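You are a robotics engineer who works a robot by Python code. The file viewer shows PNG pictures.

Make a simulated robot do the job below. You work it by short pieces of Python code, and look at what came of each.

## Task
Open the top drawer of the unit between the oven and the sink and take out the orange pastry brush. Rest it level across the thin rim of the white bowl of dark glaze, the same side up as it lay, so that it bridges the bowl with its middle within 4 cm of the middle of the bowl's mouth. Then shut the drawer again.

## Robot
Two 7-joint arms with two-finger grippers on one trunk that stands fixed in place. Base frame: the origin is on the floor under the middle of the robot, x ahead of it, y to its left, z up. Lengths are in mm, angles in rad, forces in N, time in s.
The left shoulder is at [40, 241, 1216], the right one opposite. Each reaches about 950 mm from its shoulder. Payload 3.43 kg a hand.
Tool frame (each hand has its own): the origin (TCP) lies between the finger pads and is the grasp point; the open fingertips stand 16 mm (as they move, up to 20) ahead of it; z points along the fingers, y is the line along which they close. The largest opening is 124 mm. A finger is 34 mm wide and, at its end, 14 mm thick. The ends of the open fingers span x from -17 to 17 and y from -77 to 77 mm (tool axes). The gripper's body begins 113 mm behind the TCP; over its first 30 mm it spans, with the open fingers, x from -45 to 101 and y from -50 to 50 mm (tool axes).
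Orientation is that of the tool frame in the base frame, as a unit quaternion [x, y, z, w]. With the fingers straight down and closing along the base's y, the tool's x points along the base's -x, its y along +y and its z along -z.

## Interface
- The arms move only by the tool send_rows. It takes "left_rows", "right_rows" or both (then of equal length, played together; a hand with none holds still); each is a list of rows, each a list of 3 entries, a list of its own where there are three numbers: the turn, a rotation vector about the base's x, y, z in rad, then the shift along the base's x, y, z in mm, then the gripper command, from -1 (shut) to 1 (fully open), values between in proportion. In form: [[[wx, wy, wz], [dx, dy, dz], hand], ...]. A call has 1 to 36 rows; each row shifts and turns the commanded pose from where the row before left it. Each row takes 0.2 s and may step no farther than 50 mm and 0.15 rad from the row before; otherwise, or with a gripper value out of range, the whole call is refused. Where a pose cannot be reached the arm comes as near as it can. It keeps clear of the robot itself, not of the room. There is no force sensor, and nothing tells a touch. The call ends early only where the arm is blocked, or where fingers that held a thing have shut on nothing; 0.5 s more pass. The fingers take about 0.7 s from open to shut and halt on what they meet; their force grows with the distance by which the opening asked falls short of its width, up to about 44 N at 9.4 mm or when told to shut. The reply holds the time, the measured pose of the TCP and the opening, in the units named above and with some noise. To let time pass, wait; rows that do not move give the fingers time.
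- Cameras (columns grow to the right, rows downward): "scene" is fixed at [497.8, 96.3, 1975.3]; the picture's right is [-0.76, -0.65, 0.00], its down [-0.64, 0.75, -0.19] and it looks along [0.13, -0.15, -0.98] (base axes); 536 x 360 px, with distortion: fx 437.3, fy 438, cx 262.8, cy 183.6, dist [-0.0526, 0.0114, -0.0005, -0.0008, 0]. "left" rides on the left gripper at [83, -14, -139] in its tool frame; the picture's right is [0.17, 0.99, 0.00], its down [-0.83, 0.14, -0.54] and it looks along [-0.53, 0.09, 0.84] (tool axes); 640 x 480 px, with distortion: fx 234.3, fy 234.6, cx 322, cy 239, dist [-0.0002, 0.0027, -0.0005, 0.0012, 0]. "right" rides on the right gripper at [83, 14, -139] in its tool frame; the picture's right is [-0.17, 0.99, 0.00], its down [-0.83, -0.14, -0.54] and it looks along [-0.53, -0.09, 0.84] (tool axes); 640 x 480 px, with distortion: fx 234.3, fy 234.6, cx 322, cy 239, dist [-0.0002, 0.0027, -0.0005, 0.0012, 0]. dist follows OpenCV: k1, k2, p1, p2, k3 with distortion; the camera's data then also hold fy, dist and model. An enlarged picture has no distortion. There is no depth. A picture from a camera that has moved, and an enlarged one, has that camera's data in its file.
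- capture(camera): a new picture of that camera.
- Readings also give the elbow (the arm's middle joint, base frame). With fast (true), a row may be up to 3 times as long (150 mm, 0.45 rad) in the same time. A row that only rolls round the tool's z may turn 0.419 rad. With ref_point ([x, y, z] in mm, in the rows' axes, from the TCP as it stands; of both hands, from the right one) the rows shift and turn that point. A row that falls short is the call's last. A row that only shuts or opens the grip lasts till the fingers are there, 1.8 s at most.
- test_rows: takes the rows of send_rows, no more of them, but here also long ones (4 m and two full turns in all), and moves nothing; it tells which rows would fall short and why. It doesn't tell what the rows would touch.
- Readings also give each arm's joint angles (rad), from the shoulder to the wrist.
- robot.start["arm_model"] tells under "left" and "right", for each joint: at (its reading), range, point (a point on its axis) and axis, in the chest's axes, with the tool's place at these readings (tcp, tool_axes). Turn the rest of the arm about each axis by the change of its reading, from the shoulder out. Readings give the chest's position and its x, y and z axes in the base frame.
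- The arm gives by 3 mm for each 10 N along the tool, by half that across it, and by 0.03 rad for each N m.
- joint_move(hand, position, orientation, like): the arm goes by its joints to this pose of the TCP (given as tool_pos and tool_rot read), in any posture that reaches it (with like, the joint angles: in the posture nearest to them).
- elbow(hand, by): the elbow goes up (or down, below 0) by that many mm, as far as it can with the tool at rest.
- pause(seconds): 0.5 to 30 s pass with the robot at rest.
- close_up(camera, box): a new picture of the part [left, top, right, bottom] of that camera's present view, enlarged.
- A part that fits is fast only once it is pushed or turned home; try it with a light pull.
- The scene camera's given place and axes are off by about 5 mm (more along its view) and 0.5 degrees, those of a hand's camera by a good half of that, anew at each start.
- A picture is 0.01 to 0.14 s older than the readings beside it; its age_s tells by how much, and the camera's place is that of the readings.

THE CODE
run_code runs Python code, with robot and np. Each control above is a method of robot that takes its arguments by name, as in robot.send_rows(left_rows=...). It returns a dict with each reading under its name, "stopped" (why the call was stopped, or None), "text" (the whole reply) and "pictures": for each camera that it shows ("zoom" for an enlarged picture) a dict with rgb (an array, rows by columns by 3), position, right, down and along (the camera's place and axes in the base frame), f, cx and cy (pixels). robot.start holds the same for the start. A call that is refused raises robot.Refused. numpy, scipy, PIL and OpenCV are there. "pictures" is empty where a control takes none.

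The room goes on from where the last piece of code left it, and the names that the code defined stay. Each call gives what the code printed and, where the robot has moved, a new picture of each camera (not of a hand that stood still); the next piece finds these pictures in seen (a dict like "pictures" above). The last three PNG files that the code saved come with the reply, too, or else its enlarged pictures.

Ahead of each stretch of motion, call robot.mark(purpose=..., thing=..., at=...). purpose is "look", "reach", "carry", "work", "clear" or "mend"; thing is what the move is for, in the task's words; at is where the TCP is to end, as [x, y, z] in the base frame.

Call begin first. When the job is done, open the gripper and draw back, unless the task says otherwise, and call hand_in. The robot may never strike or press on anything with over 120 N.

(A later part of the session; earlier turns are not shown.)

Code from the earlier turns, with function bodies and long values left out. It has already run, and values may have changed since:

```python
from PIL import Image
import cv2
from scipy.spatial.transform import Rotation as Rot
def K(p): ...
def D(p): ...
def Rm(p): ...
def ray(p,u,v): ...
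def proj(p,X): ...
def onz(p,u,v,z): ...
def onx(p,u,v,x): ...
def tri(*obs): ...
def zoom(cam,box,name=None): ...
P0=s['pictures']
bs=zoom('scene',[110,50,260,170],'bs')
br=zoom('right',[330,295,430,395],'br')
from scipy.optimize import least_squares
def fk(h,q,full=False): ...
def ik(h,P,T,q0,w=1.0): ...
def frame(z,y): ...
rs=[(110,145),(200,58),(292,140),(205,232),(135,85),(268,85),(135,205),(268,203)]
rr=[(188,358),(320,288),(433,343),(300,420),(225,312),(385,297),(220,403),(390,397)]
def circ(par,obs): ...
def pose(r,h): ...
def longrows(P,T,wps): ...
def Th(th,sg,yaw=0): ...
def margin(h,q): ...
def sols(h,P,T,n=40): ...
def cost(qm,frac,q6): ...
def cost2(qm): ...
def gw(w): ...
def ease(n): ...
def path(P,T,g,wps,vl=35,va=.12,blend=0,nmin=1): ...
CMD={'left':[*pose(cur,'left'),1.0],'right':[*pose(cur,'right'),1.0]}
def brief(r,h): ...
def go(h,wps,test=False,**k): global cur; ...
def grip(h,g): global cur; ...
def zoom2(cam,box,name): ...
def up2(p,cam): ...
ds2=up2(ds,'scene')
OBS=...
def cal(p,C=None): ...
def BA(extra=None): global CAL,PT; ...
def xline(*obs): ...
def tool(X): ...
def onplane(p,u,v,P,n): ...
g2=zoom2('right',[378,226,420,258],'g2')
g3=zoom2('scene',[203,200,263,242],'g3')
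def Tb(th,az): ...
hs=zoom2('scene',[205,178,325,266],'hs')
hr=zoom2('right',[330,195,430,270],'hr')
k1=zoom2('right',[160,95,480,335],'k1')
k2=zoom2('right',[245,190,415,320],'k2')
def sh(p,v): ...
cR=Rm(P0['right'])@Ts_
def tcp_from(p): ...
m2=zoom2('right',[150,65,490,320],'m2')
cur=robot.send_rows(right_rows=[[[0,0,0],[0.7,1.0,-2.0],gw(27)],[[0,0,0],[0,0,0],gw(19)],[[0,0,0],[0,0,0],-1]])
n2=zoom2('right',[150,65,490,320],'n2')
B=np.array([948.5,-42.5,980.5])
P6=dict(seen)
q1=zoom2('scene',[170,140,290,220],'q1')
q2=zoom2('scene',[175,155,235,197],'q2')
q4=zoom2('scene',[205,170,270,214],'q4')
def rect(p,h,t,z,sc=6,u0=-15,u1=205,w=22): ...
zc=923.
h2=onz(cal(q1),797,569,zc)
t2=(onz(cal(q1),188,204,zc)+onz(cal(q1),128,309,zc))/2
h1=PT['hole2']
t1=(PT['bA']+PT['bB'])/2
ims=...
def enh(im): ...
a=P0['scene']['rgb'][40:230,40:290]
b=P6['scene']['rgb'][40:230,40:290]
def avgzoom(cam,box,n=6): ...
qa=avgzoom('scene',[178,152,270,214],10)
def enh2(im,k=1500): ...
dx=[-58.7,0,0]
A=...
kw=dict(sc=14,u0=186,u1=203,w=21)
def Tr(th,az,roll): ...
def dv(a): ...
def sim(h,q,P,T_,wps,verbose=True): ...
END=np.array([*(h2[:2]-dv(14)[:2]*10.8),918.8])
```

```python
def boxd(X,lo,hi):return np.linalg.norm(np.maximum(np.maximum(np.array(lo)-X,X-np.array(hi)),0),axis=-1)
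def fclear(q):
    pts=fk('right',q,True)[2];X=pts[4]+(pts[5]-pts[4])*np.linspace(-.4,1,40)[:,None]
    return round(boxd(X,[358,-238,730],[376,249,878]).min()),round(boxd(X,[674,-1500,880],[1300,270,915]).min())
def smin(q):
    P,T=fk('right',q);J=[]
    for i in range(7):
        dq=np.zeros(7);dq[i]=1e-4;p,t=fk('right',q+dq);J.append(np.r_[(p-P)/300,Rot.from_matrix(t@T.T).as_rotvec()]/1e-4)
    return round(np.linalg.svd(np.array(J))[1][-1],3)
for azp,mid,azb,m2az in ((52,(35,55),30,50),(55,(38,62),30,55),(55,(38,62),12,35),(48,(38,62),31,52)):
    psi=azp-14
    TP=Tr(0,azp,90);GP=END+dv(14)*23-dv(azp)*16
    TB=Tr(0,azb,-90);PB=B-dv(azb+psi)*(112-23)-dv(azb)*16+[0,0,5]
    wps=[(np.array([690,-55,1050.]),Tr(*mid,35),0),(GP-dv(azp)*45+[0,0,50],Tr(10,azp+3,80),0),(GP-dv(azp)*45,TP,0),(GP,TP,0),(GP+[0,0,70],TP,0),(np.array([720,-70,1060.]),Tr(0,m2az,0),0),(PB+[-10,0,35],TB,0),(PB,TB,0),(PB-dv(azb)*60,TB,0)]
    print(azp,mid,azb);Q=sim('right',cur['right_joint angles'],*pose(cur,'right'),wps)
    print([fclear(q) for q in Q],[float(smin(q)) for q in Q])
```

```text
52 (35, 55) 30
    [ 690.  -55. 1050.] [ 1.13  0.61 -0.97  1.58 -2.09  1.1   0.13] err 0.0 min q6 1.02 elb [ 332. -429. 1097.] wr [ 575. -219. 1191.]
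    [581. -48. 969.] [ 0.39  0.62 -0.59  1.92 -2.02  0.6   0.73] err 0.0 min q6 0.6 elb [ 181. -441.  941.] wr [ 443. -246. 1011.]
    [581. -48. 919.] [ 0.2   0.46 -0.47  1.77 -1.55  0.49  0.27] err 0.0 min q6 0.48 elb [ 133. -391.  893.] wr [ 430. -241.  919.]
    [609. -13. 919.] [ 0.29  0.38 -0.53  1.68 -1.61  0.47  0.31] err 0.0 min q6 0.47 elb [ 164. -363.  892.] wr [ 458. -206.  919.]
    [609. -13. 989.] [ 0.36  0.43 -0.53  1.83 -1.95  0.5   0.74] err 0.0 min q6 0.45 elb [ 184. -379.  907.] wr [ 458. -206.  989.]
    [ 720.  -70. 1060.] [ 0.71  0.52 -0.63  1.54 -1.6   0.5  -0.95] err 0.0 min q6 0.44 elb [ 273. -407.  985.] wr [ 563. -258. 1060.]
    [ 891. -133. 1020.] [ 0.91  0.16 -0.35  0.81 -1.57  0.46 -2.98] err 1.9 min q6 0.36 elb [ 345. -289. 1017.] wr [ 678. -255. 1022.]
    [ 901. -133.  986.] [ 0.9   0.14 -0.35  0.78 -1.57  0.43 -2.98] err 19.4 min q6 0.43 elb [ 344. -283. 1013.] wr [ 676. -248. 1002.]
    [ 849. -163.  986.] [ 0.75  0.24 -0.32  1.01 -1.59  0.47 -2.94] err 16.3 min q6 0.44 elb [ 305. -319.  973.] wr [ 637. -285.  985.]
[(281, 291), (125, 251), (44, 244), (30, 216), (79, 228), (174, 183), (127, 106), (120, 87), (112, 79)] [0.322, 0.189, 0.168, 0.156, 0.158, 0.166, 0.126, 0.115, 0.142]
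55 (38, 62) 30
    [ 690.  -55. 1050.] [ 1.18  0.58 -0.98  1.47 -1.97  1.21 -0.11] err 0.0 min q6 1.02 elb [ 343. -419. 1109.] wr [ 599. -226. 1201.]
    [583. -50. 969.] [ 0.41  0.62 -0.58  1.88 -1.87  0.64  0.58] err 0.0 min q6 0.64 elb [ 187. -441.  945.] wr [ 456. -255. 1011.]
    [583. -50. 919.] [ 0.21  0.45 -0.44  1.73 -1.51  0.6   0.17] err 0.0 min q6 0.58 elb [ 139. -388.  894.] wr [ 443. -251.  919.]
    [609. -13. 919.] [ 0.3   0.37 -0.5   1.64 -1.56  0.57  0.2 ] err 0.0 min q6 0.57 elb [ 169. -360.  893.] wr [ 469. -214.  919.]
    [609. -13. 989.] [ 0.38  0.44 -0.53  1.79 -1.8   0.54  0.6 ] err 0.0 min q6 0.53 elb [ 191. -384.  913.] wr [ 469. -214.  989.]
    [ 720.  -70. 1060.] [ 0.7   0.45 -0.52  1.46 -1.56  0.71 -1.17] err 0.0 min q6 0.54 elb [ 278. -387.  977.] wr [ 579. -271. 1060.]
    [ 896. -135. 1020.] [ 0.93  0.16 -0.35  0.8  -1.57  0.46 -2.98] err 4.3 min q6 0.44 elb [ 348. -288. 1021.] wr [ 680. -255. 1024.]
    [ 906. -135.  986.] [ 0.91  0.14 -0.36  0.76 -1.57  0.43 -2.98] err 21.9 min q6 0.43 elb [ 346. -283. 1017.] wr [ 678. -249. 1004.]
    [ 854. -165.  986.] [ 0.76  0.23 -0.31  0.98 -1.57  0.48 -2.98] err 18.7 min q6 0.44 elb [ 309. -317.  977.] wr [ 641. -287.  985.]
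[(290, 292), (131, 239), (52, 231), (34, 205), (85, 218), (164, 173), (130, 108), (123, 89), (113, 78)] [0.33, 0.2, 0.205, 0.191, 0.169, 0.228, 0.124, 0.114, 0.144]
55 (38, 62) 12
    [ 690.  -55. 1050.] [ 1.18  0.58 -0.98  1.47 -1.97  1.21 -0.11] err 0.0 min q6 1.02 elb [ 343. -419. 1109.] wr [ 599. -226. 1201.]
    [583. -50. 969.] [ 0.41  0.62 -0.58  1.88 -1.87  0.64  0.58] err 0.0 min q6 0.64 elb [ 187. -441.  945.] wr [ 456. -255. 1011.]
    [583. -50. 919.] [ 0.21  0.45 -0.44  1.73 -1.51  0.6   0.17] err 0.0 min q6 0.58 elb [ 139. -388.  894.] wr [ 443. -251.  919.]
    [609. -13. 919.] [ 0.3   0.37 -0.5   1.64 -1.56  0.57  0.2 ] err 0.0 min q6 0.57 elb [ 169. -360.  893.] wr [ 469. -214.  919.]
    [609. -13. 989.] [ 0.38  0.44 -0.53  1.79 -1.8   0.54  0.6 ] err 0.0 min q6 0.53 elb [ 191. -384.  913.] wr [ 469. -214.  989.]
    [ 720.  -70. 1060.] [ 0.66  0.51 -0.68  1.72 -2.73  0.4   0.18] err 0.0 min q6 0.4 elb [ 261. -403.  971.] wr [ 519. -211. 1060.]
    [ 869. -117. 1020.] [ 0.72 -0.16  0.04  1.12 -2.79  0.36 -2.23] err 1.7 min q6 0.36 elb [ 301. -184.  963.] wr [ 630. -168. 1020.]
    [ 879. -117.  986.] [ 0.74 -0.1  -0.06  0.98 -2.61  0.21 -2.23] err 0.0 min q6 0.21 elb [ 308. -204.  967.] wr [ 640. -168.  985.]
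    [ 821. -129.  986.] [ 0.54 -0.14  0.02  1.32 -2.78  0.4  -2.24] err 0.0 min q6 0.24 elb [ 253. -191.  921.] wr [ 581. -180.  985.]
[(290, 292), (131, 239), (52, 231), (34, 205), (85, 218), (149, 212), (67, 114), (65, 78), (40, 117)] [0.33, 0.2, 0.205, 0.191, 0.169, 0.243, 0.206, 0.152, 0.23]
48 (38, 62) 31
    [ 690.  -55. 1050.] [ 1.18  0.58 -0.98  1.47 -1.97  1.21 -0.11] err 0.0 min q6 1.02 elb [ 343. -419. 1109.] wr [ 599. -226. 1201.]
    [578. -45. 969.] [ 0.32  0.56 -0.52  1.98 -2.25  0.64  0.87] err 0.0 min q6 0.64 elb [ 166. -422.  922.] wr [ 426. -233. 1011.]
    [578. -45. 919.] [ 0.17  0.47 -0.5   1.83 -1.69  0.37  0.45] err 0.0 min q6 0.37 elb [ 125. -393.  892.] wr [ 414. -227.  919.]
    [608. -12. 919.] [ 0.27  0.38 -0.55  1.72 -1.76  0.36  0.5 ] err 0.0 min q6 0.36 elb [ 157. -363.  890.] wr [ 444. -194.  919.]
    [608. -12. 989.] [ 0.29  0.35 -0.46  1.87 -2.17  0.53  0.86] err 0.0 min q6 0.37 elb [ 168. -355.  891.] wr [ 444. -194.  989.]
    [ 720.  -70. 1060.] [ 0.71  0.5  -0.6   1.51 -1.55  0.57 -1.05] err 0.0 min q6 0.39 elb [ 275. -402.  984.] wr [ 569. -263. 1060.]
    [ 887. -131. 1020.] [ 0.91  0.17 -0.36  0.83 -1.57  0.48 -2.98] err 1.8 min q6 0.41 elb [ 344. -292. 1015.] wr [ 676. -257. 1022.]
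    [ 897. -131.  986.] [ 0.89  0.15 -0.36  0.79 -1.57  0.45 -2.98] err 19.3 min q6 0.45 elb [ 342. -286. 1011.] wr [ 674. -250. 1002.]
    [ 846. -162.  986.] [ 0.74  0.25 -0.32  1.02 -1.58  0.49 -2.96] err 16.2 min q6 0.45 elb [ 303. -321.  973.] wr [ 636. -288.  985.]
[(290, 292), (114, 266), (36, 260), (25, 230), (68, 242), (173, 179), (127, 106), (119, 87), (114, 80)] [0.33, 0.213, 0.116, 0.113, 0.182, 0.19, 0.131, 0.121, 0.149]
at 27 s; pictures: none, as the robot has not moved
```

```python
for azp,a1,azb,m2az in ((38,5,18,25),(38,15,12,20),(32,10,12,20)):
    psi=azp-14
    TP=Tr(0,azp,90);GP=END+dv(14)*23-dv(azp)*16
    TB=Tr(0,azb,-90);PB=B-dv(azb+psi)*(112-23)-dv(azb)*16+[0,0,5]
    side=dv(14-90)*42
    wps=[(np.array([790,-70,1050.]),Tr(0,a1,40),0),(GP+side+[0,0,90],Tr(0,22,85),0),(GP+side,TP,0),(GP,TP,0),(GP+[0,0,70],Tr(0,azp-8,90),0),(np.array([720,-70,1060.]),Tr(0,m2az,0),0),(PB+[-10,0,35],TB,0),(PB,TB,0),(PB-dv(azb)*40,TB,0)]
    print(azp,a1,azb);Q=sim('right',cur['right_joint angles'],*pose(cur,'right'),wps)
    print([fclear(q) for q in Q],[float(smin(q)) for q in Q])
    print('timer in tool',TB.T@(np.array([768.5,-59,969])-PB))
```

```text
38 5 18
    [ 790.  -70. 1050.] [ 2.   -0.04 -2.55  1.37 -2.84  1.07  2.69] err 100.9 min q6 0.64 elb [ 383. -209. 1343.] wr [ 575.  -25. 1140.]
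    [ 616.  -51. 1009.] [ 0.04 -0.38 -0.02  2.04 -2.84  0.83  0.46] err 160.1 min q6 0.79 elb [  83. -104.  878.] wr [ 389. -144. 1005.]
    [616. -51. 919.] [ 0.07 -0.12 -0.01  1.79 -2.25  0.85  0.21] err 0.0 min q6 0.83 elb [  95. -199.  855.] wr [ 423. -201.  919.]
    [606. -10. 919.] [ 0.04 -0.19 -0.06  1.8  -2.32  0.81  0.23] err 0.0 min q6 0.81 elb [  84. -171.  858.] wr [ 413. -161.  919.]
    [606. -10. 989.] [ 0.03 -0.36 -0.05  1.99 -2.72  0.87  0.43] err 0.0 min q6 0.81 elb [  80. -110.  875.] wr [ 394. -132.  989.]
    [ 720.  -70. 1060.] [ 0.39 -0.23  0.02  1.78 -2.84  0.89 -0.87] err 1.9 min q6 0.82 elb [ 206. -160.  898.] wr [ 498. -174. 1059.]
    [ 857. -107. 1020.] [ 0.74  0.12 -0.38  1.16 -2.84  0.29 -1.67] err 0.4 min q6 0.29 elb [ 307. -272.  965.] wr [ 624. -183. 1020.]
    [ 867. -107.  986.] [ 0.76  0.12 -0.45  1.03 -2.75  0.15 -1.65] err 0.0 min q6 0.15 elb [ 313. -273.  972.] wr [ 634. -183.  985.]
    [ 829. -119.  986.] [ 0.63  0.15 -0.37  1.25 -2.83  0.26 -1.67] err 0.0 min q6 0.17 elb [ 278. -285.  939.] wr [ 596. -195.  985.]
[(328, 246), (98, 299), (21, 251), (24, 261), (85, 290), (71, 227), (75, 117), (77, 81), (59, 105)] [0.348, 0.303, 0.263, 0.257, 0.297, 0.314, 0.217, 0.184, 0.229]
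timer in tool [ 76.13  -16.5   -78.983]
38 15 12
    [ 790.  -70. 1050.] [ 0.53 -0.38  0.17  1.49 -2.84  0.63 -0.29] err 35.8 min q6 0.63 elb [ 240. -110.  937.] wr [ 557. -141. 1038.]
    [ 616.  -51. 1009.] [ 0.04 -0.38 -0.02  2.04 -2.84  0.83  0.46] err 14.8 min q6 0.67 elb [  83. -104.  878.] wr [ 389. -144. 1005.]
    [616. -51. 919.] [ 0.07 -0.12 -0.01  1.79 -2.25  0.85  0.21] err 0.0 min q6 0.83 elb [  95. -199.  855.] wr [ 423. -201.  919.]
    [606. -10. 919.] [ 0.04 -0.19 -0.06  1.8  -2.32  0.81  0.23] err 0.0 min q6 0.81 elb [  84. -171.  858.] wr [ 413. -161.  919.]
    [606. -10. 989.] [ 0.03 -0.36 -0.05  1.99 -2.72  0.87  0.43] err 0.0 min q6 0.81 elb [  80. -110.  875.] wr [ 394. -132.  989.]
    [ 720.  -70. 1060.] [ 0.37 -0.38  0.13  1.77 -2.84  0.85 -1.04] err 15.2 min q6 0.85 elb [ 193. -109.  909.] wr [ 494. -161. 1046.]
    [ 851.  -98. 1020.] [ 0.67 -0.31  0.2   1.21 -2.8   0.45 -2.48] err 14.7 min q6 0.45 elb [ 283. -137.  961.] wr [ 611. -149. 1020.]
    [861. -98. 986.] [ 0.68 -0.24  0.12  1.08 -2.61  0.31 -2.5 ] err 0.0 min q6 0.31 elb [ 288. -159.  958.] wr [ 621. -149.  985.]
    [ 822. -106.  986.] [ 0.55 -0.28  0.15  1.3  -2.72  0.43 -2.5 ] err 0.0 min q6 0.33 elb [ 252. -146.  932.] wr [ 582. -157.  985.]
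[(71, 169), (98, 299), (21, 251), (24, 261), (85, 290), (79, 223), (70, 123), (60, 88), (49, 116)] [0.272, 0.303, 0.263, 0.257, 0.297, 0.309, 0.223, 0.167, 0.218]
timer in tool [ 57.484 -16.5   -82.192]
32 10 12
    [ 790.  -70. 1050.] [ 0.52 -0.38  0.15  1.47 -2.84  0.51 -0.22] err 48.3 min q6 0.51 elb [ 236. -109.  934.] wr [ 556. -130. 1026.]
    [ 615.  -49. 1009.] [ 0.03 -0.38 -0.02  2.04 -2.84  0.83  0.46] err 27.1 min q6 0.56 elb [  82. -104.  878.] wr [ 389. -143. 1005.]
    [615. -49. 919.] [ 0.02 -0.18 -0.02  1.83 -2.34  0.74  0.29] err 0.0 min q6 0.74 elb [  79. -176.  856.] wr [ 407. -179.  919.]
    [605.  -8. 919.] [-0.01 -0.25 -0.07  1.83 -2.41  0.71  0.29] err 0.0 min q6 0.71 elb [  68. -148.  862.] wr [ 397. -138.  919.]
    [605.  -8. 989.] [-0.01 -0.38 -0.12  2.   -2.84  0.73  0.58] err 0.9 min q6 0.72 elb [  66. -102.  877.] wr [ 381. -109.  988.]
    [ 720.  -70. 1060.] [ 0.37 -0.38  0.13  1.77 -2.84  0.85 -1.04] err 14.6 min q6 0.76 elb [ 193. -109.  909.] wr [ 494. -161. 1046.]
    [ 846.  -90. 1020.] [ 0.66 -0.32  0.19  1.23 -2.83  0.45 -2.45] err 15.1 min q6 0.45 elb [ 278. -132.  958.] wr [ 606. -141. 1020.]
    [856. -90. 986.] [ 0.66 -0.25  0.12  1.1  -2.66  0.31 -2.47] err 0.0 min q6 0.31 elb [ 284. -154.  955.] wr [ 616. -141.  985.]
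    [817. -99. 986.] [ 0.54 -0.29  0.14  1.32 -2.76  0.42 -2.47] err 0.0 min q6 0.33 elb [ 248. -141.  930.] wr [ 577. -150.  985.]
[(67, 162), (98, 299), (26, 267), (29, 277), (90, 302), (79, 223), (70, 125), (59, 91), (49, 120)] [0.26, 0.302, 0.243, 0.24, 0.296, 0.309, 0.23, 0.178, 0.226]
timer in tool [ 48.787 -16.5   -78.853]
at 27 s; pictures: none, as the robot has not moved
```

```python
def ike(h,P,T,q0,ez):
    def f(q):
        p,t,pts=fk(h,q,True); return np.r_[p-P,300*Rot.from_matrix(t@T.T).as_rotvec(),.2*(pts[3][2]-ez),.01*(q-q0)]
    r=least_squares(f,q0);q=(r.x+np.pi)%(2*np.pi)-np.pi;return q,np.linalg.norm(r.fun[:6])
def fam(P,T,ezs):
    for ez in ezs:
        seen_=[]
        for q5 in (-2.,0.,2.):
          for q6 in (-.6,.6):
            q,e=ike('right',P,T,np.array([1.1,.6,-1.3,1.4,q5,q6,0]),ez)
            if e<.5 and q[3]>0 and not any(abs(q-k).max()<.1 for k in seen_):
                seen_.append(q);print('  ',ez,q.round(2),'marg',margin('right',q).min().round(2),fclear(q),smin(q))
for azp,azb in ((38,18),(38,26)):
    psi=azp-14
    TP=Tr(0,azp,90);GP=END+dv(14)*23-dv(azp)*16
    TB=Tr(0,azb,-90);PB=B-dv(azb+psi)*(112-23)-dv(azb)*16+[0,0,5]
    if azb==18:print('pick');fam(GP,TP,(980,1040,1100,1160))
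    print('bowl',azb);fam(PB,TB,(1000,1060,1120,1180))
```

```text
pick
   980 [ 0.67  0.65 -1.27  1.8  -0.87 -0.51  0.42] marg 0.71 (49, 261) 0.181
   1040 [ 0.96  0.68 -1.66  1.8  -0.84 -0.76  0.74] marg 0.71 (55, 261) 0.242
   1100 [ 1.24  0.62 -2.03  1.8  -0.73 -1.01  1.  ] marg 0.54 (55, 261) 0.311
   1100 [ 1.24  0.62 -2.03  1.8   1.87  1.01 -2.68] marg 0.32 (55, 261) 0.311
   1160 [ 1.47  0.47 -2.36  1.8  -0.56 -1.28  1.27] marg 0.2 (55, 261) 0.381
bowl 18
   1000 [ 0.87  0.27 -0.8   1.03  2.42  0.19 -0.21] marg 0.45 (122, 81) 0.155
   1000 [ 0.87  0.27 -0.8   1.02 -0.63 -0.18  3.02] marg -0.02 (122, 81) 0.138
   1060 [ 1.09  0.38 -1.33  1.03  2.1   0.42  0.45] marg 0.76 (185, 81) 0.14
   1060 [ 1.09  0.38 -1.33  1.02 -0.83 -0.42 -2.48] marg 0.52 (185, 81) 0.137
   1120 [ 1.32  0.38 -1.82  1.03  2.14  0.63  0.72] marg 0.72 (227, 81) 0.196
   1120 [ 1.32  0.38 -1.82  1.02 -0.68 -0.63 -2.09] marg 0.75 (227, 81) 0.195
   1180 [ 1.53  0.27 -2.33  1.02 -0.45 -0.84 -1.72] marg 0.23 (256, 81) 0.26
   1180 [ 1.53  0.27 -2.33  1.03  2.26  0.84  0.98] marg 0.23 (256, 81) 0.26
bowl 26
   1000 [ 0.86  0.21 -0.56  0.88  1.96 -0.21  0.26] marg 0.61 (117, 73) 0.099
   1000 [ 0.86  0.21 -0.56  0.88 -1.28  0.21 -2.99] marg 0.01 (117, 73) 0.09
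   1060 [ 1.08  0.38 -1.25  0.88  1.2   0.22  1.4 ] marg 0.78 (193, 73) 0.092
   1120 [ 1.32  0.38 -1.83  0.88 -1.24 -0.49 -1.6 ] marg 0.74 (238, 73) 0.131
   1120 [ 1.32  0.38 -1.83  0.89  1.65  0.49  1.29] marg 0.74 (238, 73) 0.132
   1180 [ 1.54  0.24 -2.47  0.88 -0.77 -0.79 -1.31] marg 0.09 (268, 73) 0.208
   1180 [ 1.54  0.25 -2.47  0.89  1.96  0.79  1.41] marg 0.09 (268, 73) 0.207
at 27 s; pictures: none, as the robot has not moved
```

```python
azp,azb=36,20;psi=azp-14
TP=Tr(0,azp,90);GP=END+dv(14)*23-dv(azp)*16
TB=Tr(0,azb,-90);PB=B-dv(azb+psi)*(112-23)-dv(azb)*16+[0,0,5]
W1=(np.array([740,-60,1060.]),Tr(32,32,25),gw(34))
qa_=sim('right',cur['right_joint angles'],*pose(cur,'right'),[W1])[-1]
HV=GP+dv(14-90)*22-dv(14)*32+[0,0,70]
qh,e=ike('right',HV,TP,np.array([1.1,.7,-1.9,1.9,-.85,-.7,.9]),1110);print(HV,qh,e)
for f in np.linspace(0,1,9):
    q=qa_+(qh-qa_)*f;P,TT,pts=fk('right',q,True);print(round(f,2),P.round(),TT[:,2].round(2),'cam',(P+TT@[95,14,-145]).round(),'wr',pts[5].round(),fclear(q))
wps=[(HV-[0,0,70],TP,0),(GP,TP,0),(GP+[0,0,70],TP,0),(np.array([720,-70,1050.]),Tr(0,26,0),0),(PB+[-10,0,35],TB,0),(PB,TB,0),(PB-dv(azb)*50,TB,0)]
Q=sim('right',qh,HV,TP,wps);print([fclear(q) for q in Q],[float(smin(q)) for q in Q]);print('timer in tool',TB.T@(np.array([768.5,-59,969])-PB))
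```

```text
[ 740.  -60. 1060.] [ 1.16  0.55 -1.04  1.61 -2.6   1.09  0.58] err 0.0 min q6 1.0 elb [ 347. -408. 1101.] wr [ 564. -170. 1190.]
[579.766 -38.393 988.8  ] [ 1.21   0.796 -1.845  2.06  -0.577 -0.945  0.711] 4.771236284292171e-07
0.0 [ 740.  -60. 1060.] [ 0.72  0.45 -0.53] cam [ 700. -147. 1205.] wr [ 564. -170. 1190.] (271, 295)
0.12 [ 697.   -3. 1053.] [ 0.61  0.64 -0.46] cam [ 677. -115. 1184.] wr [ 547. -161. 1165.] (265, 280)
0.25 [ 651.   38. 1051.] [ 0.5   0.79 -0.36] cam [ 652.  -95. 1163.] wr [ 529. -155. 1138.] (255, 266)
0.38 [ 611.   63. 1056.] [ 0.41  0.88 -0.23] cam [ 628.  -87. 1141.] wr [ 509. -153. 1111.] (240, 256)
0.5 [ 582.   72. 1062.] [ 0.39  0.92 -0.09] cam [ 608.  -92. 1116.] wr [ 488. -153. 1084.] (221, 252)
0.62 [ 569.   64. 1063.] [0.43 0.9  0.02] cam [ 590. -107. 1086.] wr [ 464. -157. 1058.] (198, 254)
0.75 [ 569.   43. 1053.] [0.53 0.84 0.09] cam [ 572. -131. 1052.] wr [ 438. -163. 1032.] (166, 263)
0.88 [ 576.    8. 1029.] [0.67 0.74 0.08] cam [ 549. -163. 1013.] wr [ 411. -172. 1009.] (136, 280)
1.0 [580. -38. 989.] [0.81 0.59 0.  ] cam [ 518. -200.  975.] wr [ 382. -182.  989.] (111, 302)
    [580. -38. 919.] [ 1.08  0.74 -1.86  1.91 -0.77 -0.96  0.85] err 0.0 min q6 0.95 elb [ 293. -466. 1072.] wr [ 382. -182.  919.]
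    [605.  -9. 919.] [ 1.1   0.64 -1.85  1.81 -0.73 -0.94  0.84] err 0.0 min q6 0.94 elb [ 313. -437. 1067.] wr [ 407. -153.  919.]
    [605.  -9. 989.] [ 1.23  0.7  -1.83  1.96 -0.53 -0.94  0.7 ] err 0.0 min q6 0.94 elb [ 320. -453. 1107.] wr [ 407. -153.  989.]
    [ 720.  -70. 1050.] [ 1.75  0.53 -2.31  1.76 -0.28 -1.09 -0.4 ] err 0.0 min q6 0.95 elb [ 366. -406. 1254.] wr [ 500. -177. 1050.]
    [ 857. -108. 1020.] [ 1.69  0.24 -2.55  1.15 -0.35 -0.91 -1.57] err 0.0 min q6 0.91 elb [ 400. -311. 1235.] wr [ 627. -191. 1020.]
    [ 867. -108.  986.] [ 1.6   0.2  -2.55  1.01 -0.41 -0.9  -1.51] err 0.0 min q6 0.9 elb [ 403. -297. 1199.] wr [ 637. -191.  985.]
    [ 820. -125.  986.] [ 1.66  0.31 -2.54  1.28 -0.34 -1.05 -1.59] err 0.0 min q6 0.92 elb [ 395. -338. 1224.] wr [ 590. -208.  985.]
[(41, 292), (51, 267), (115, 277), (212, 220), (282, 115), (265, 80), (237, 110)] [0.294, 0.292, 0.299, 0.352, 0.297, 0.273, 0.335]
timer in tool [ 79.399 -16.5   -76.269]
at 27 s; pictures: none, as the robot has not moved
```

```python
azp=40;psi=azp-14;TP=Tr(0,azp,90);GP=END+dv(14)*23-dv(azp)*16
HV=GP+dv(14-90)*42-dv(14)*8+[0,0,60]
qh,e=ike('right',HV,TP,np.array([1.1,.7,-1.9,1.9,-.85,-.7,.9]),1095);print(HV,qh,e)
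robot.mark(purpose='mend',thing='orange pastry brush',at=GP.tolist())
CMD['right']=[*pose(cur,'right'),-1]
if go('right',[W1],vl=38):
    cur=robot.joint_move(hand='right',position=HV.tolist(),orientation=Rot.from_matrix(TP).as_quat().tolist(),like=qh.tolist());brief(cur,'right')
    CMD['right'][:2]=[HV.copy(),TP]
```

```text
[608.579 -52.873 978.8  ] [ 1.122  0.831 -1.708  1.931 -0.81  -0.677  0.771] 2.94647720695425e-07
t 28.5 stopped None right [739.8, -58.2, 1058.7] [0.873, 0.055, 0.426, -0.23] w 32.4 [1.159, 0.536, -1.035, 1.607, -2.608, 1.098, 0.569] elbow [348.7, -404.3, 1097.2]
t 31.3 stopped None right [607.3, -53.3, 979.0] [-0.641, 0.301, -0.297, 0.641] w 32.4 [1.061, 0.836, -1.63, 1.936, -0.799, -0.632, 0.707] elbow [275.6, -493.7, 1081.7]
at 31 s; pictures: scene, right
```

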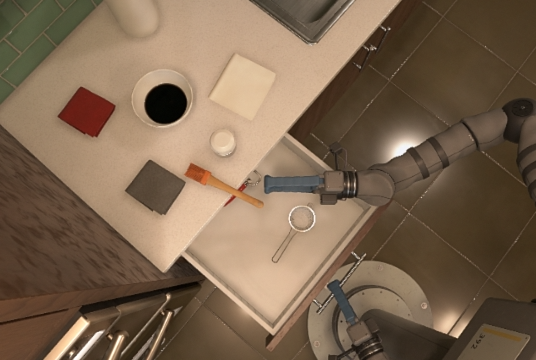

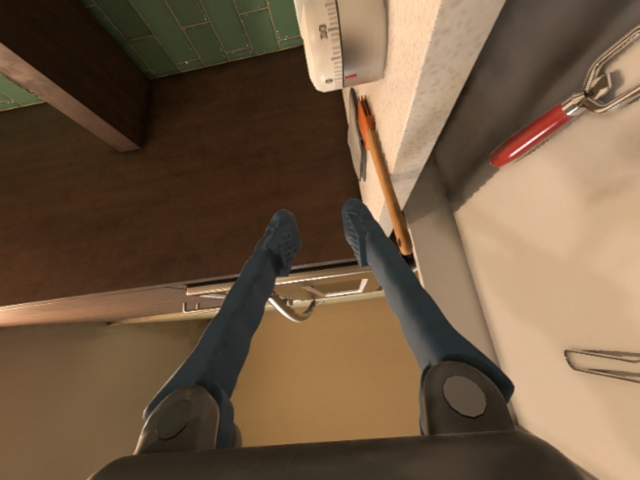

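```python
P7=dict(seen);P7['right']['cam']='right';P7['scene']['cam']='scene';C7=cur
r1=zoom2('right',[320,165,460,270],'r1')
r2=zoom2('scene',[235,125,415,245],'r2')
r3=zoom2('right',[300,80,440,185],'r3')
print(proj(cal(r1),[h2,END]))
```

```text
[[659.635 743.799]
 [734.659 840.984]]
at 31 s; pictures: r1.png, r2.png, r3.png
```

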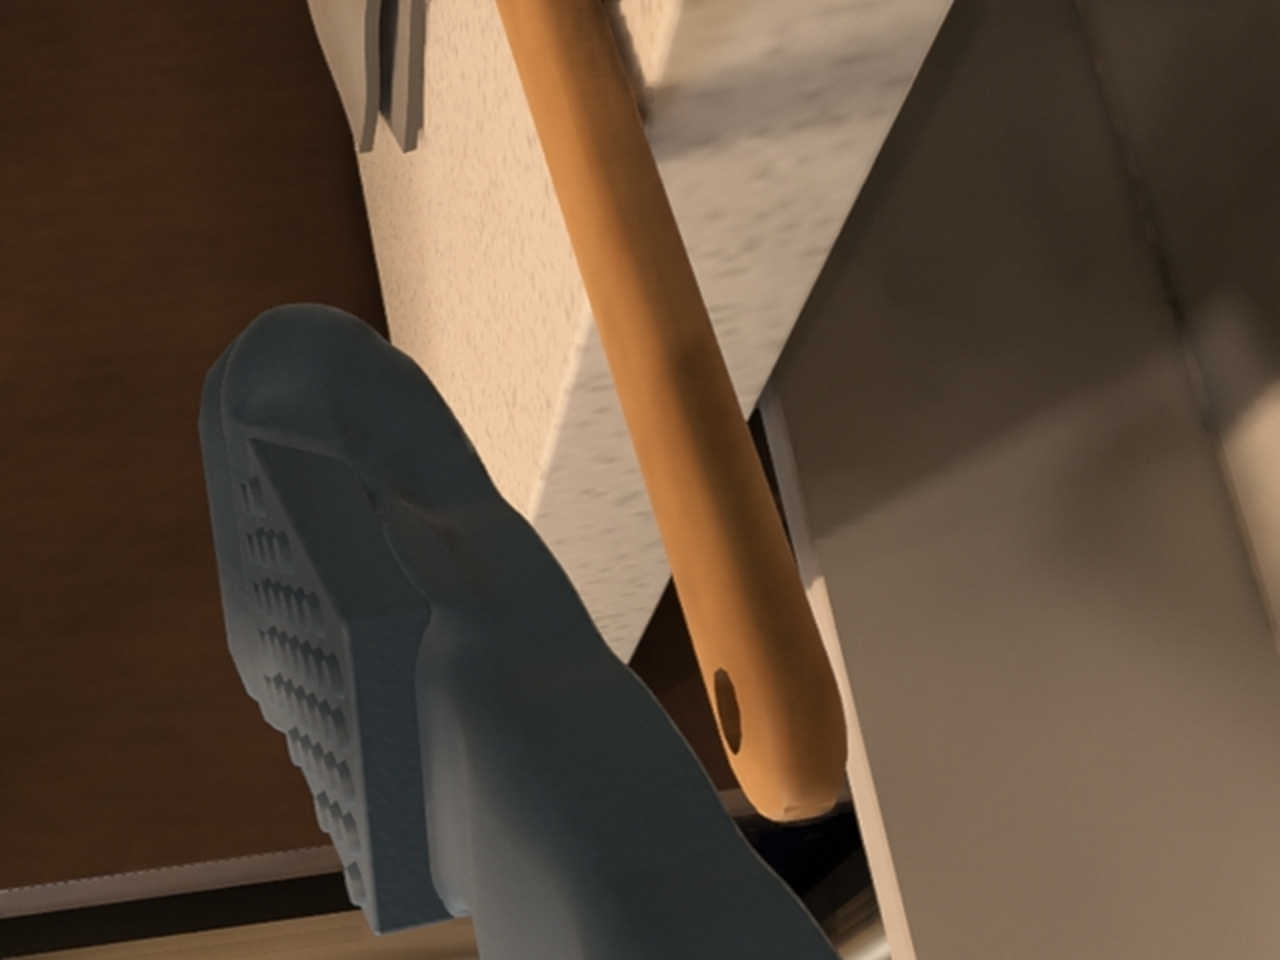

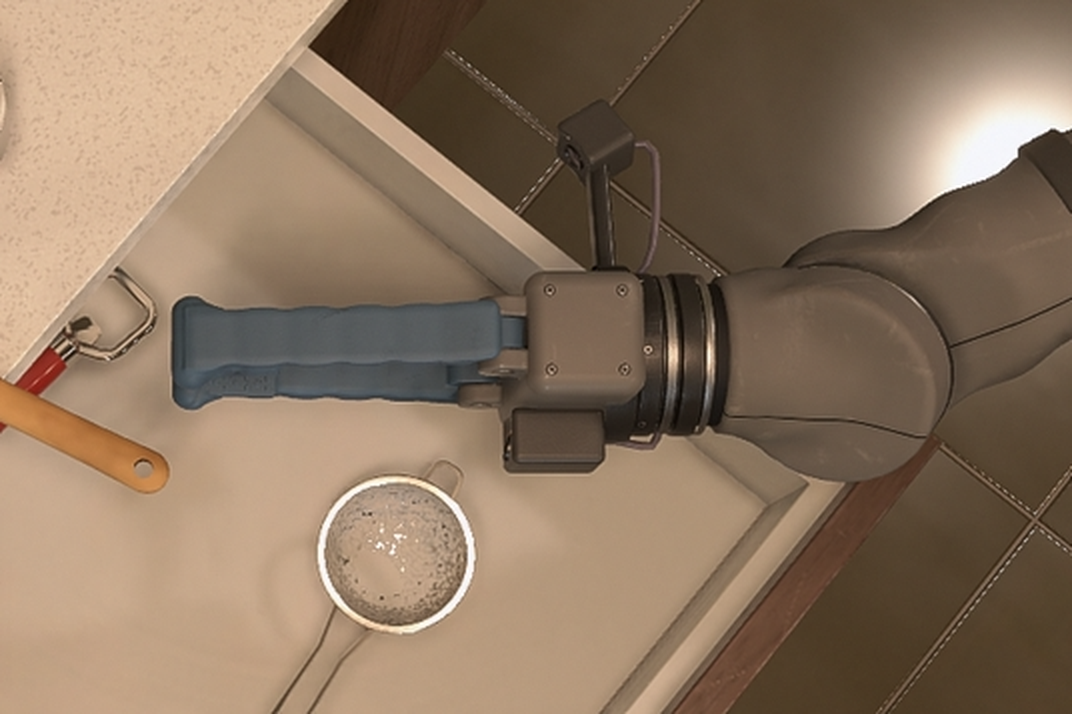

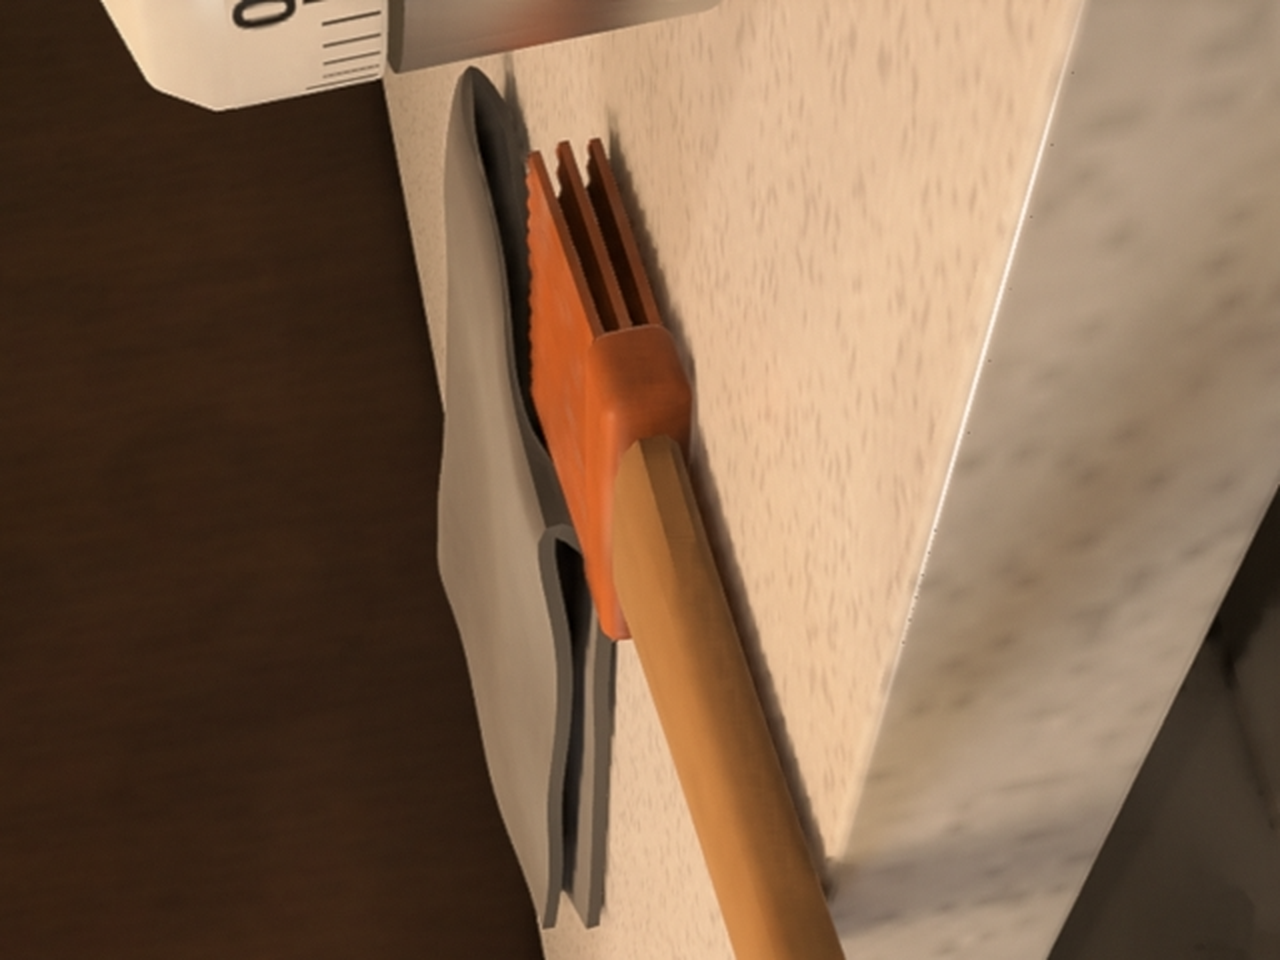

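```python
lc=robot.capture(camera='left')['pictures']['left'];lc['cam']='left'
Pc,Tc=pose(C7,'right');W=Pc-245*Tc[:,2];print(W,proj(cal(lc),[W]))
Image.fromarray(lc['rgb']).resize((1280,960),Image.LANCZOS).save('lc.png')
Pc7,Tc7=Pc.copy(),Tc.copy()
OBS.update({'hole3':[(q1,797,569),(r1,727,712)],'b3':[(q1,188,204),(r3,535,155)],
 'sa':[(r2,550,290)],'sb':[(r2,623,290)],'sc':[(r2,552,370)],'sd':[(r2,625,370)]})
SC={'sa':[15.2,-49.5,-124.8],'sb':[15.2,-49.5,-152.1],'sc':[-15.2,-49.5,-124.8],'sd':[-15.2,-49.5,-152.1]}
for n in SC: print(n,proj(cal(r2),Pc+Tc@SC[n]),OBS[n][0][1:]);
# finger symmetry in the right camera (tool frame picture)
def toolpic(p):
    q=dict(p);q['position']=np.array([83.3,14,-139.]);q['right'],q['down'],q['along']=cR;return q
kt=toolpic(k2)
OBS.update({'p1':[(kt,298,641)],'p2':[(kt,903,559)],'p3':[(kt,217,414)],'p4':[(kt,888,313)]})
INIT={'p1':[-17,-27,-13.5],'p2':[-17,27,-13.5],'p3':[17,-25,-20],'p4':[17,25,-20],**{n:Pc+Tc@SC[n] for n in SC}}
tri0=tri
def tri(*obs):
    if len(obs)==1:
        for n in INIT:
            if OBS[n][0][1:]==tuple(obs[0][1:]):return np.array(INIT[n],float),[]
    return tri0(*obs)
def extra(D_):
    o=[]
    for n in SC:o+=list((D_[n]-(Pc7+Tc7@SC[n]))/2.)
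    for a,b in(('p1','p2'),('p3','p4')):o+=list((D_[a]-D_[b]*[1,-1,1])/.1)
    o+=[(D_['p1'][0]+17)/1.,(D_['p3'][0]-15)/3.]
    return o
import io,contextlib
buf=io.StringIO()
with contextlib.redirect_stdout(buf):BA(extra)
print('\n'.join(l for l in buf.getvalue().split('\n') if l[:2] in('sc','le','ri','ho','b3','co','cl','fR','p1','p2','p3','p4','dc','1R','bA')))
r=least_squares(circ,[935,-50,1000,72],args=([(cal(bs),rs),(cal(br),rr)],)); print(r.x,r.fun)
```

```text
[ 419.582 -210.737  979.586] [[422.771 335.782]]
sa [[556.826 285.871]] (550, 290)
sb [[629.867 286.084]] (623, 290)
sc [[558.738 365.61 ]] (552, 370)
sd [[632.222 365.854]] (625, 370)
scene [ 0.397  0.552 -0.31 ] [ 1.589  2.7   -4.965]
left [0.07  0.294 0.317] [3.581 2.015 3.442]
right [ 0.419 -0.08  -0.126] [ 1.036 -3.998  4.934]
1R [679.2 -94.  807. ] [0.6, 0.3, 1.0, 0.3]
corner [673.8 268.9 914.5] [1.1, 0.8, 0.3]
fR [ 416.9 -236.5  876.1] [0.8, 0.8]
fR2 [ 432.6 -236.3  878.6] [0.5, 0.5]
hole [659.4 -74.1 778. ] [0.1, 0.1]
hook [ 570.7 -105.1  813.7] [0.5, 0.5]
cloth [ 888.3 -129.2  915.9] [0.0, 0.0]
cloth2 [ 761.2 -155.3  913.6] [1.0, 1.0]
hole2 [600.6 -74.5 779. ] [0.5, 0.4, 0.5]
bA [613.9 123.8 778.7] [0.3, 0.3]
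dcf [389.1 203.5 771.1] [0.6, 0.6]
dct [387.5 205.3 846.4] [0.4, 0.4]
hole3 [607.7  -4.4 916.7] [0.2, 0.2]
b3 [804.3  27.1 919.4] [0.2, 0.2]
sc [ 502.6 -120.7 1028.6] []
p1 [-16.7 -27.2 -15.6] []
p2 [-16.7  27.2 -15.5] []
p3 [ 10.7 -26.9 -18.5] []
p4 [ 10.7  26.9 -18.5] []
[949.129 -43.459 980.477  74.794] [ 0.018  0.64   0.145  1.237  2.086 -0.801 -1.19   1.867 -0.738 -0.429
 -0.606  0.695  0.261 -0.923 -1.595 -0.667]
at 31 s; pictures: lc.png
```

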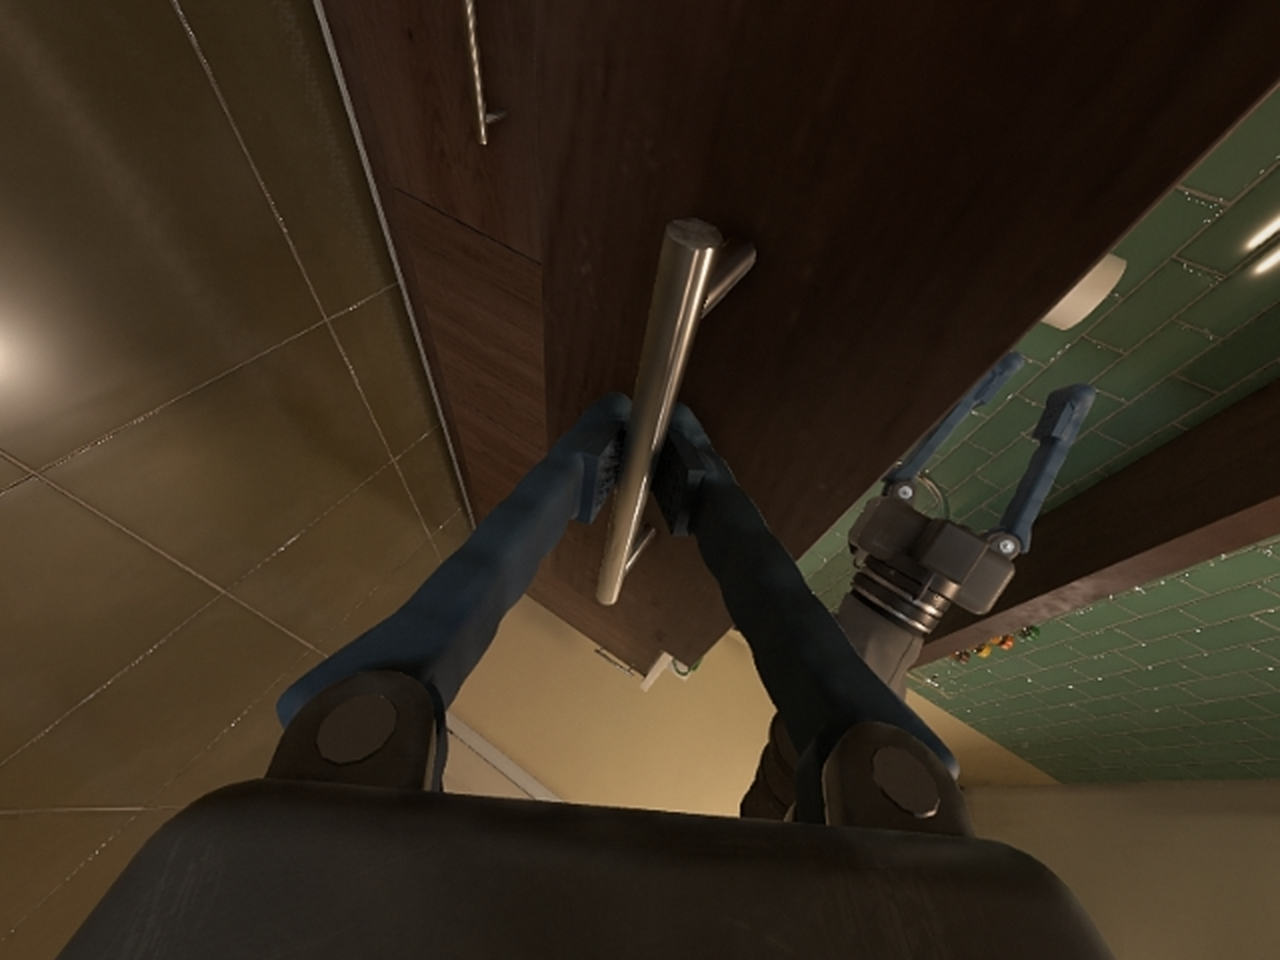

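```python
azp=45;psi=azp-14;TP=Tr(1,azp,90)
END=np.array([*(PT['hole3'][:2]-dv(14)[:2]*10.8),913.])
GP=END+dv(14)*24-dv(azp)*16
SD=GP+dv(14-90)*38-dv(14)*4
print(GP,SD)
CMD['right'][0]=np.array([607.8,-53,978.9])
go('right',[(SD,TP,gw(34))],vl=20)
s1=zoom2('right',[245,165,415,295],'s1')
s2=zoom2('scene',[215,150,335,230],'s2')
```

```text
[609.179 -12.568 913.   ] [614.491 -50.407 913.   ]
t 32.8 stopped None right [617.8, -50.6, 912.4] [0.659, -0.276, 0.268, -0.647] w 32.4 [0.956, 0.777, -1.602, 1.73, -1.276, -0.511, 1.063] elbow [270.3, -476.7, 1052.0]
at 33 s; pictures: scene, right, s1.png, s2.png
```

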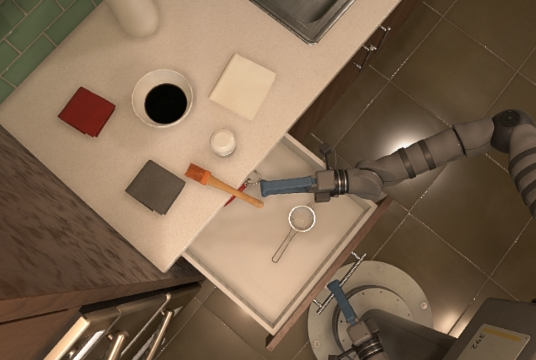

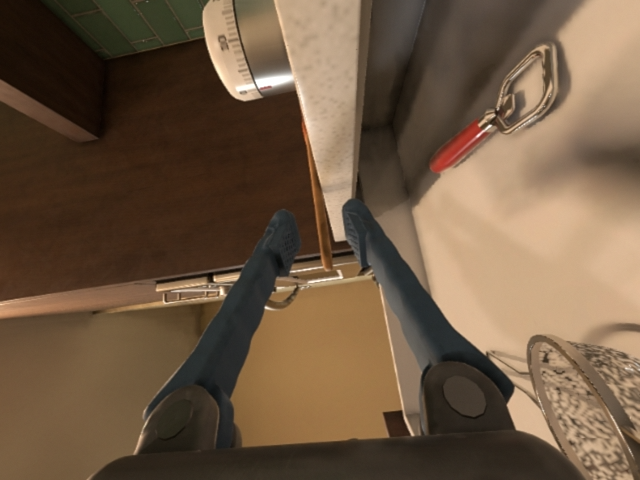

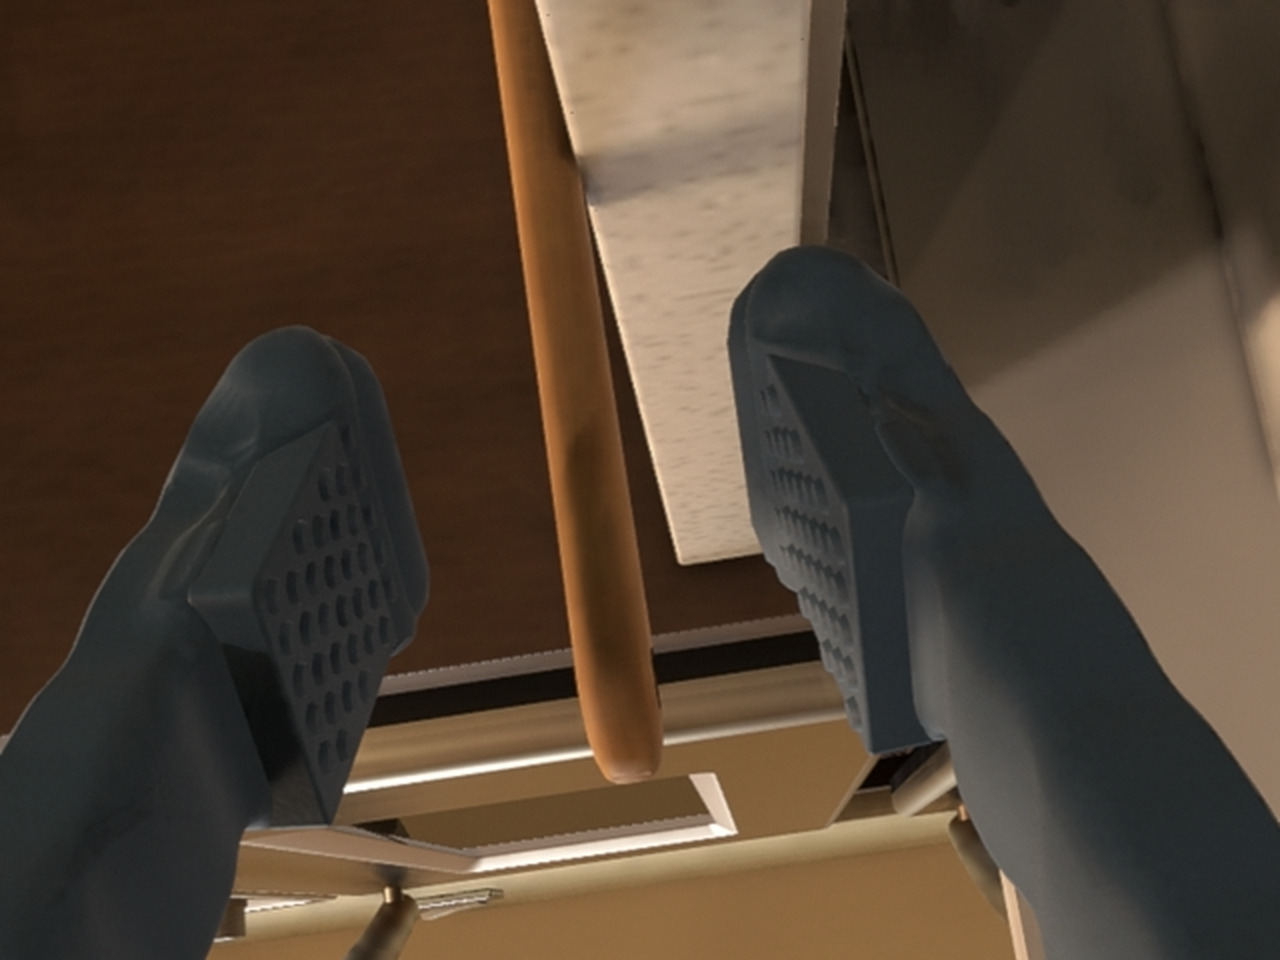

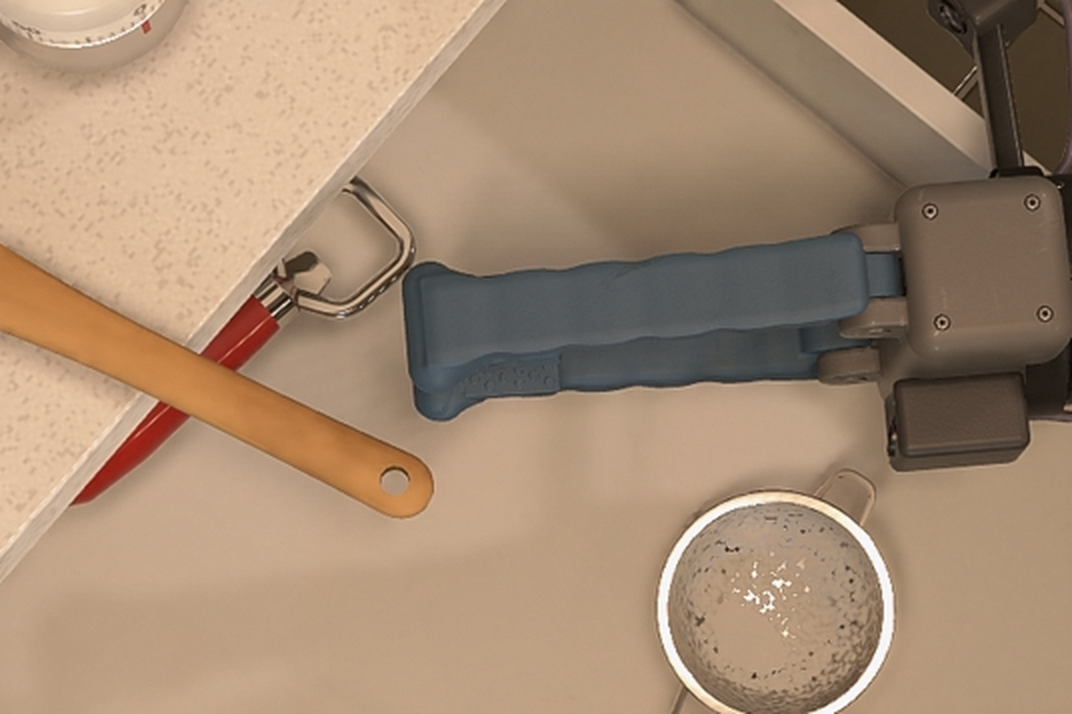

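```python
Pc,Tc=pose(cur,'right');print(np.degrees(Rot.from_matrix(Tc@TP.T).as_rotvec()))
up=onz(cal(s2),407,327,916+24);lo=onz(cal(s2),412,359,916-24);tip=(up+lo)/2
hole=onz(cal(s2),394,481,920);print(up,lo,hole, 'tip in tool',tool(tip))
sc=np.mean([onz(cal(s2),u,v,916+52) for u,v in ((930,211),(1032,202),(942,322),(1045,313))],0);print('screws',tool(sc))
tgt=hole+dv(14)*(25-10.8)+dv(azp)*3.5
shift=tgt-tip;print('shift',shift)
st=toolpic(s1)
hT=Tc.T@(hole-tip)+[0,0,19.5];aT=Tc.T@dv(14);nT=np.array([aT[2],0,-aT[0]])
for u,v in ((574,660),(653,652),(562,560),(640,552),(516,220),(588,212)):
    X=onplane(st,u,v,hT,nT);print(X,(X-hT)@aT+10.8,(Tc@X)[2])
```

```text
[ 0.056  0.262 -0.229]
[629.277 -36.287 940.   ] [628.47  -36.379 892.   ] [606.821  -3.843 920.   ] tip in tool [-2.3 -3.9 17.8]
screws [  -2.3  -52.9 -137.1]
shift [-5.799 38.4    4.   ]
[-36.458  -5.788  30.265] 15.044259328007183 5.324307743575932
[-36.646   3.542  29.949] 14.497019977614066 -3.9969667161777074
[-29.723  -6.103  41.573] 28.20870757589761 5.386910842209948
[-29.941   3.377  41.207] 27.600818865997436 -4.083782521140876
[-3.525 -8.025 85.562] 79.43587093777202 6.32583275020877
[-3.829  1.703 85.051] 78.65406190611789 -3.389546936794214
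at 33 s; pictures: none, as the robot has not moved
```

```python
go('right',[(CMD['right'][0]+[-5.8,38.4,1.0],TP,gw(24))],vl=18)
t1_=zoom2('right',[245,165,415,295],'t1')
t2_=zoom2('scene',[215,160,335,240],'t2')
```

```text
t 34.2 stopped None right [609.2, -12.9, 912.7] [0.659, -0.276, 0.268, -0.647] w 24.2 [0.942, 0.709, -1.595, 1.744, -1.112, -0.536, 0.883] elbow [279.6, -455.3, 1038.8]
at 34 s; pictures: scene, right, t1.png, t2.png
```

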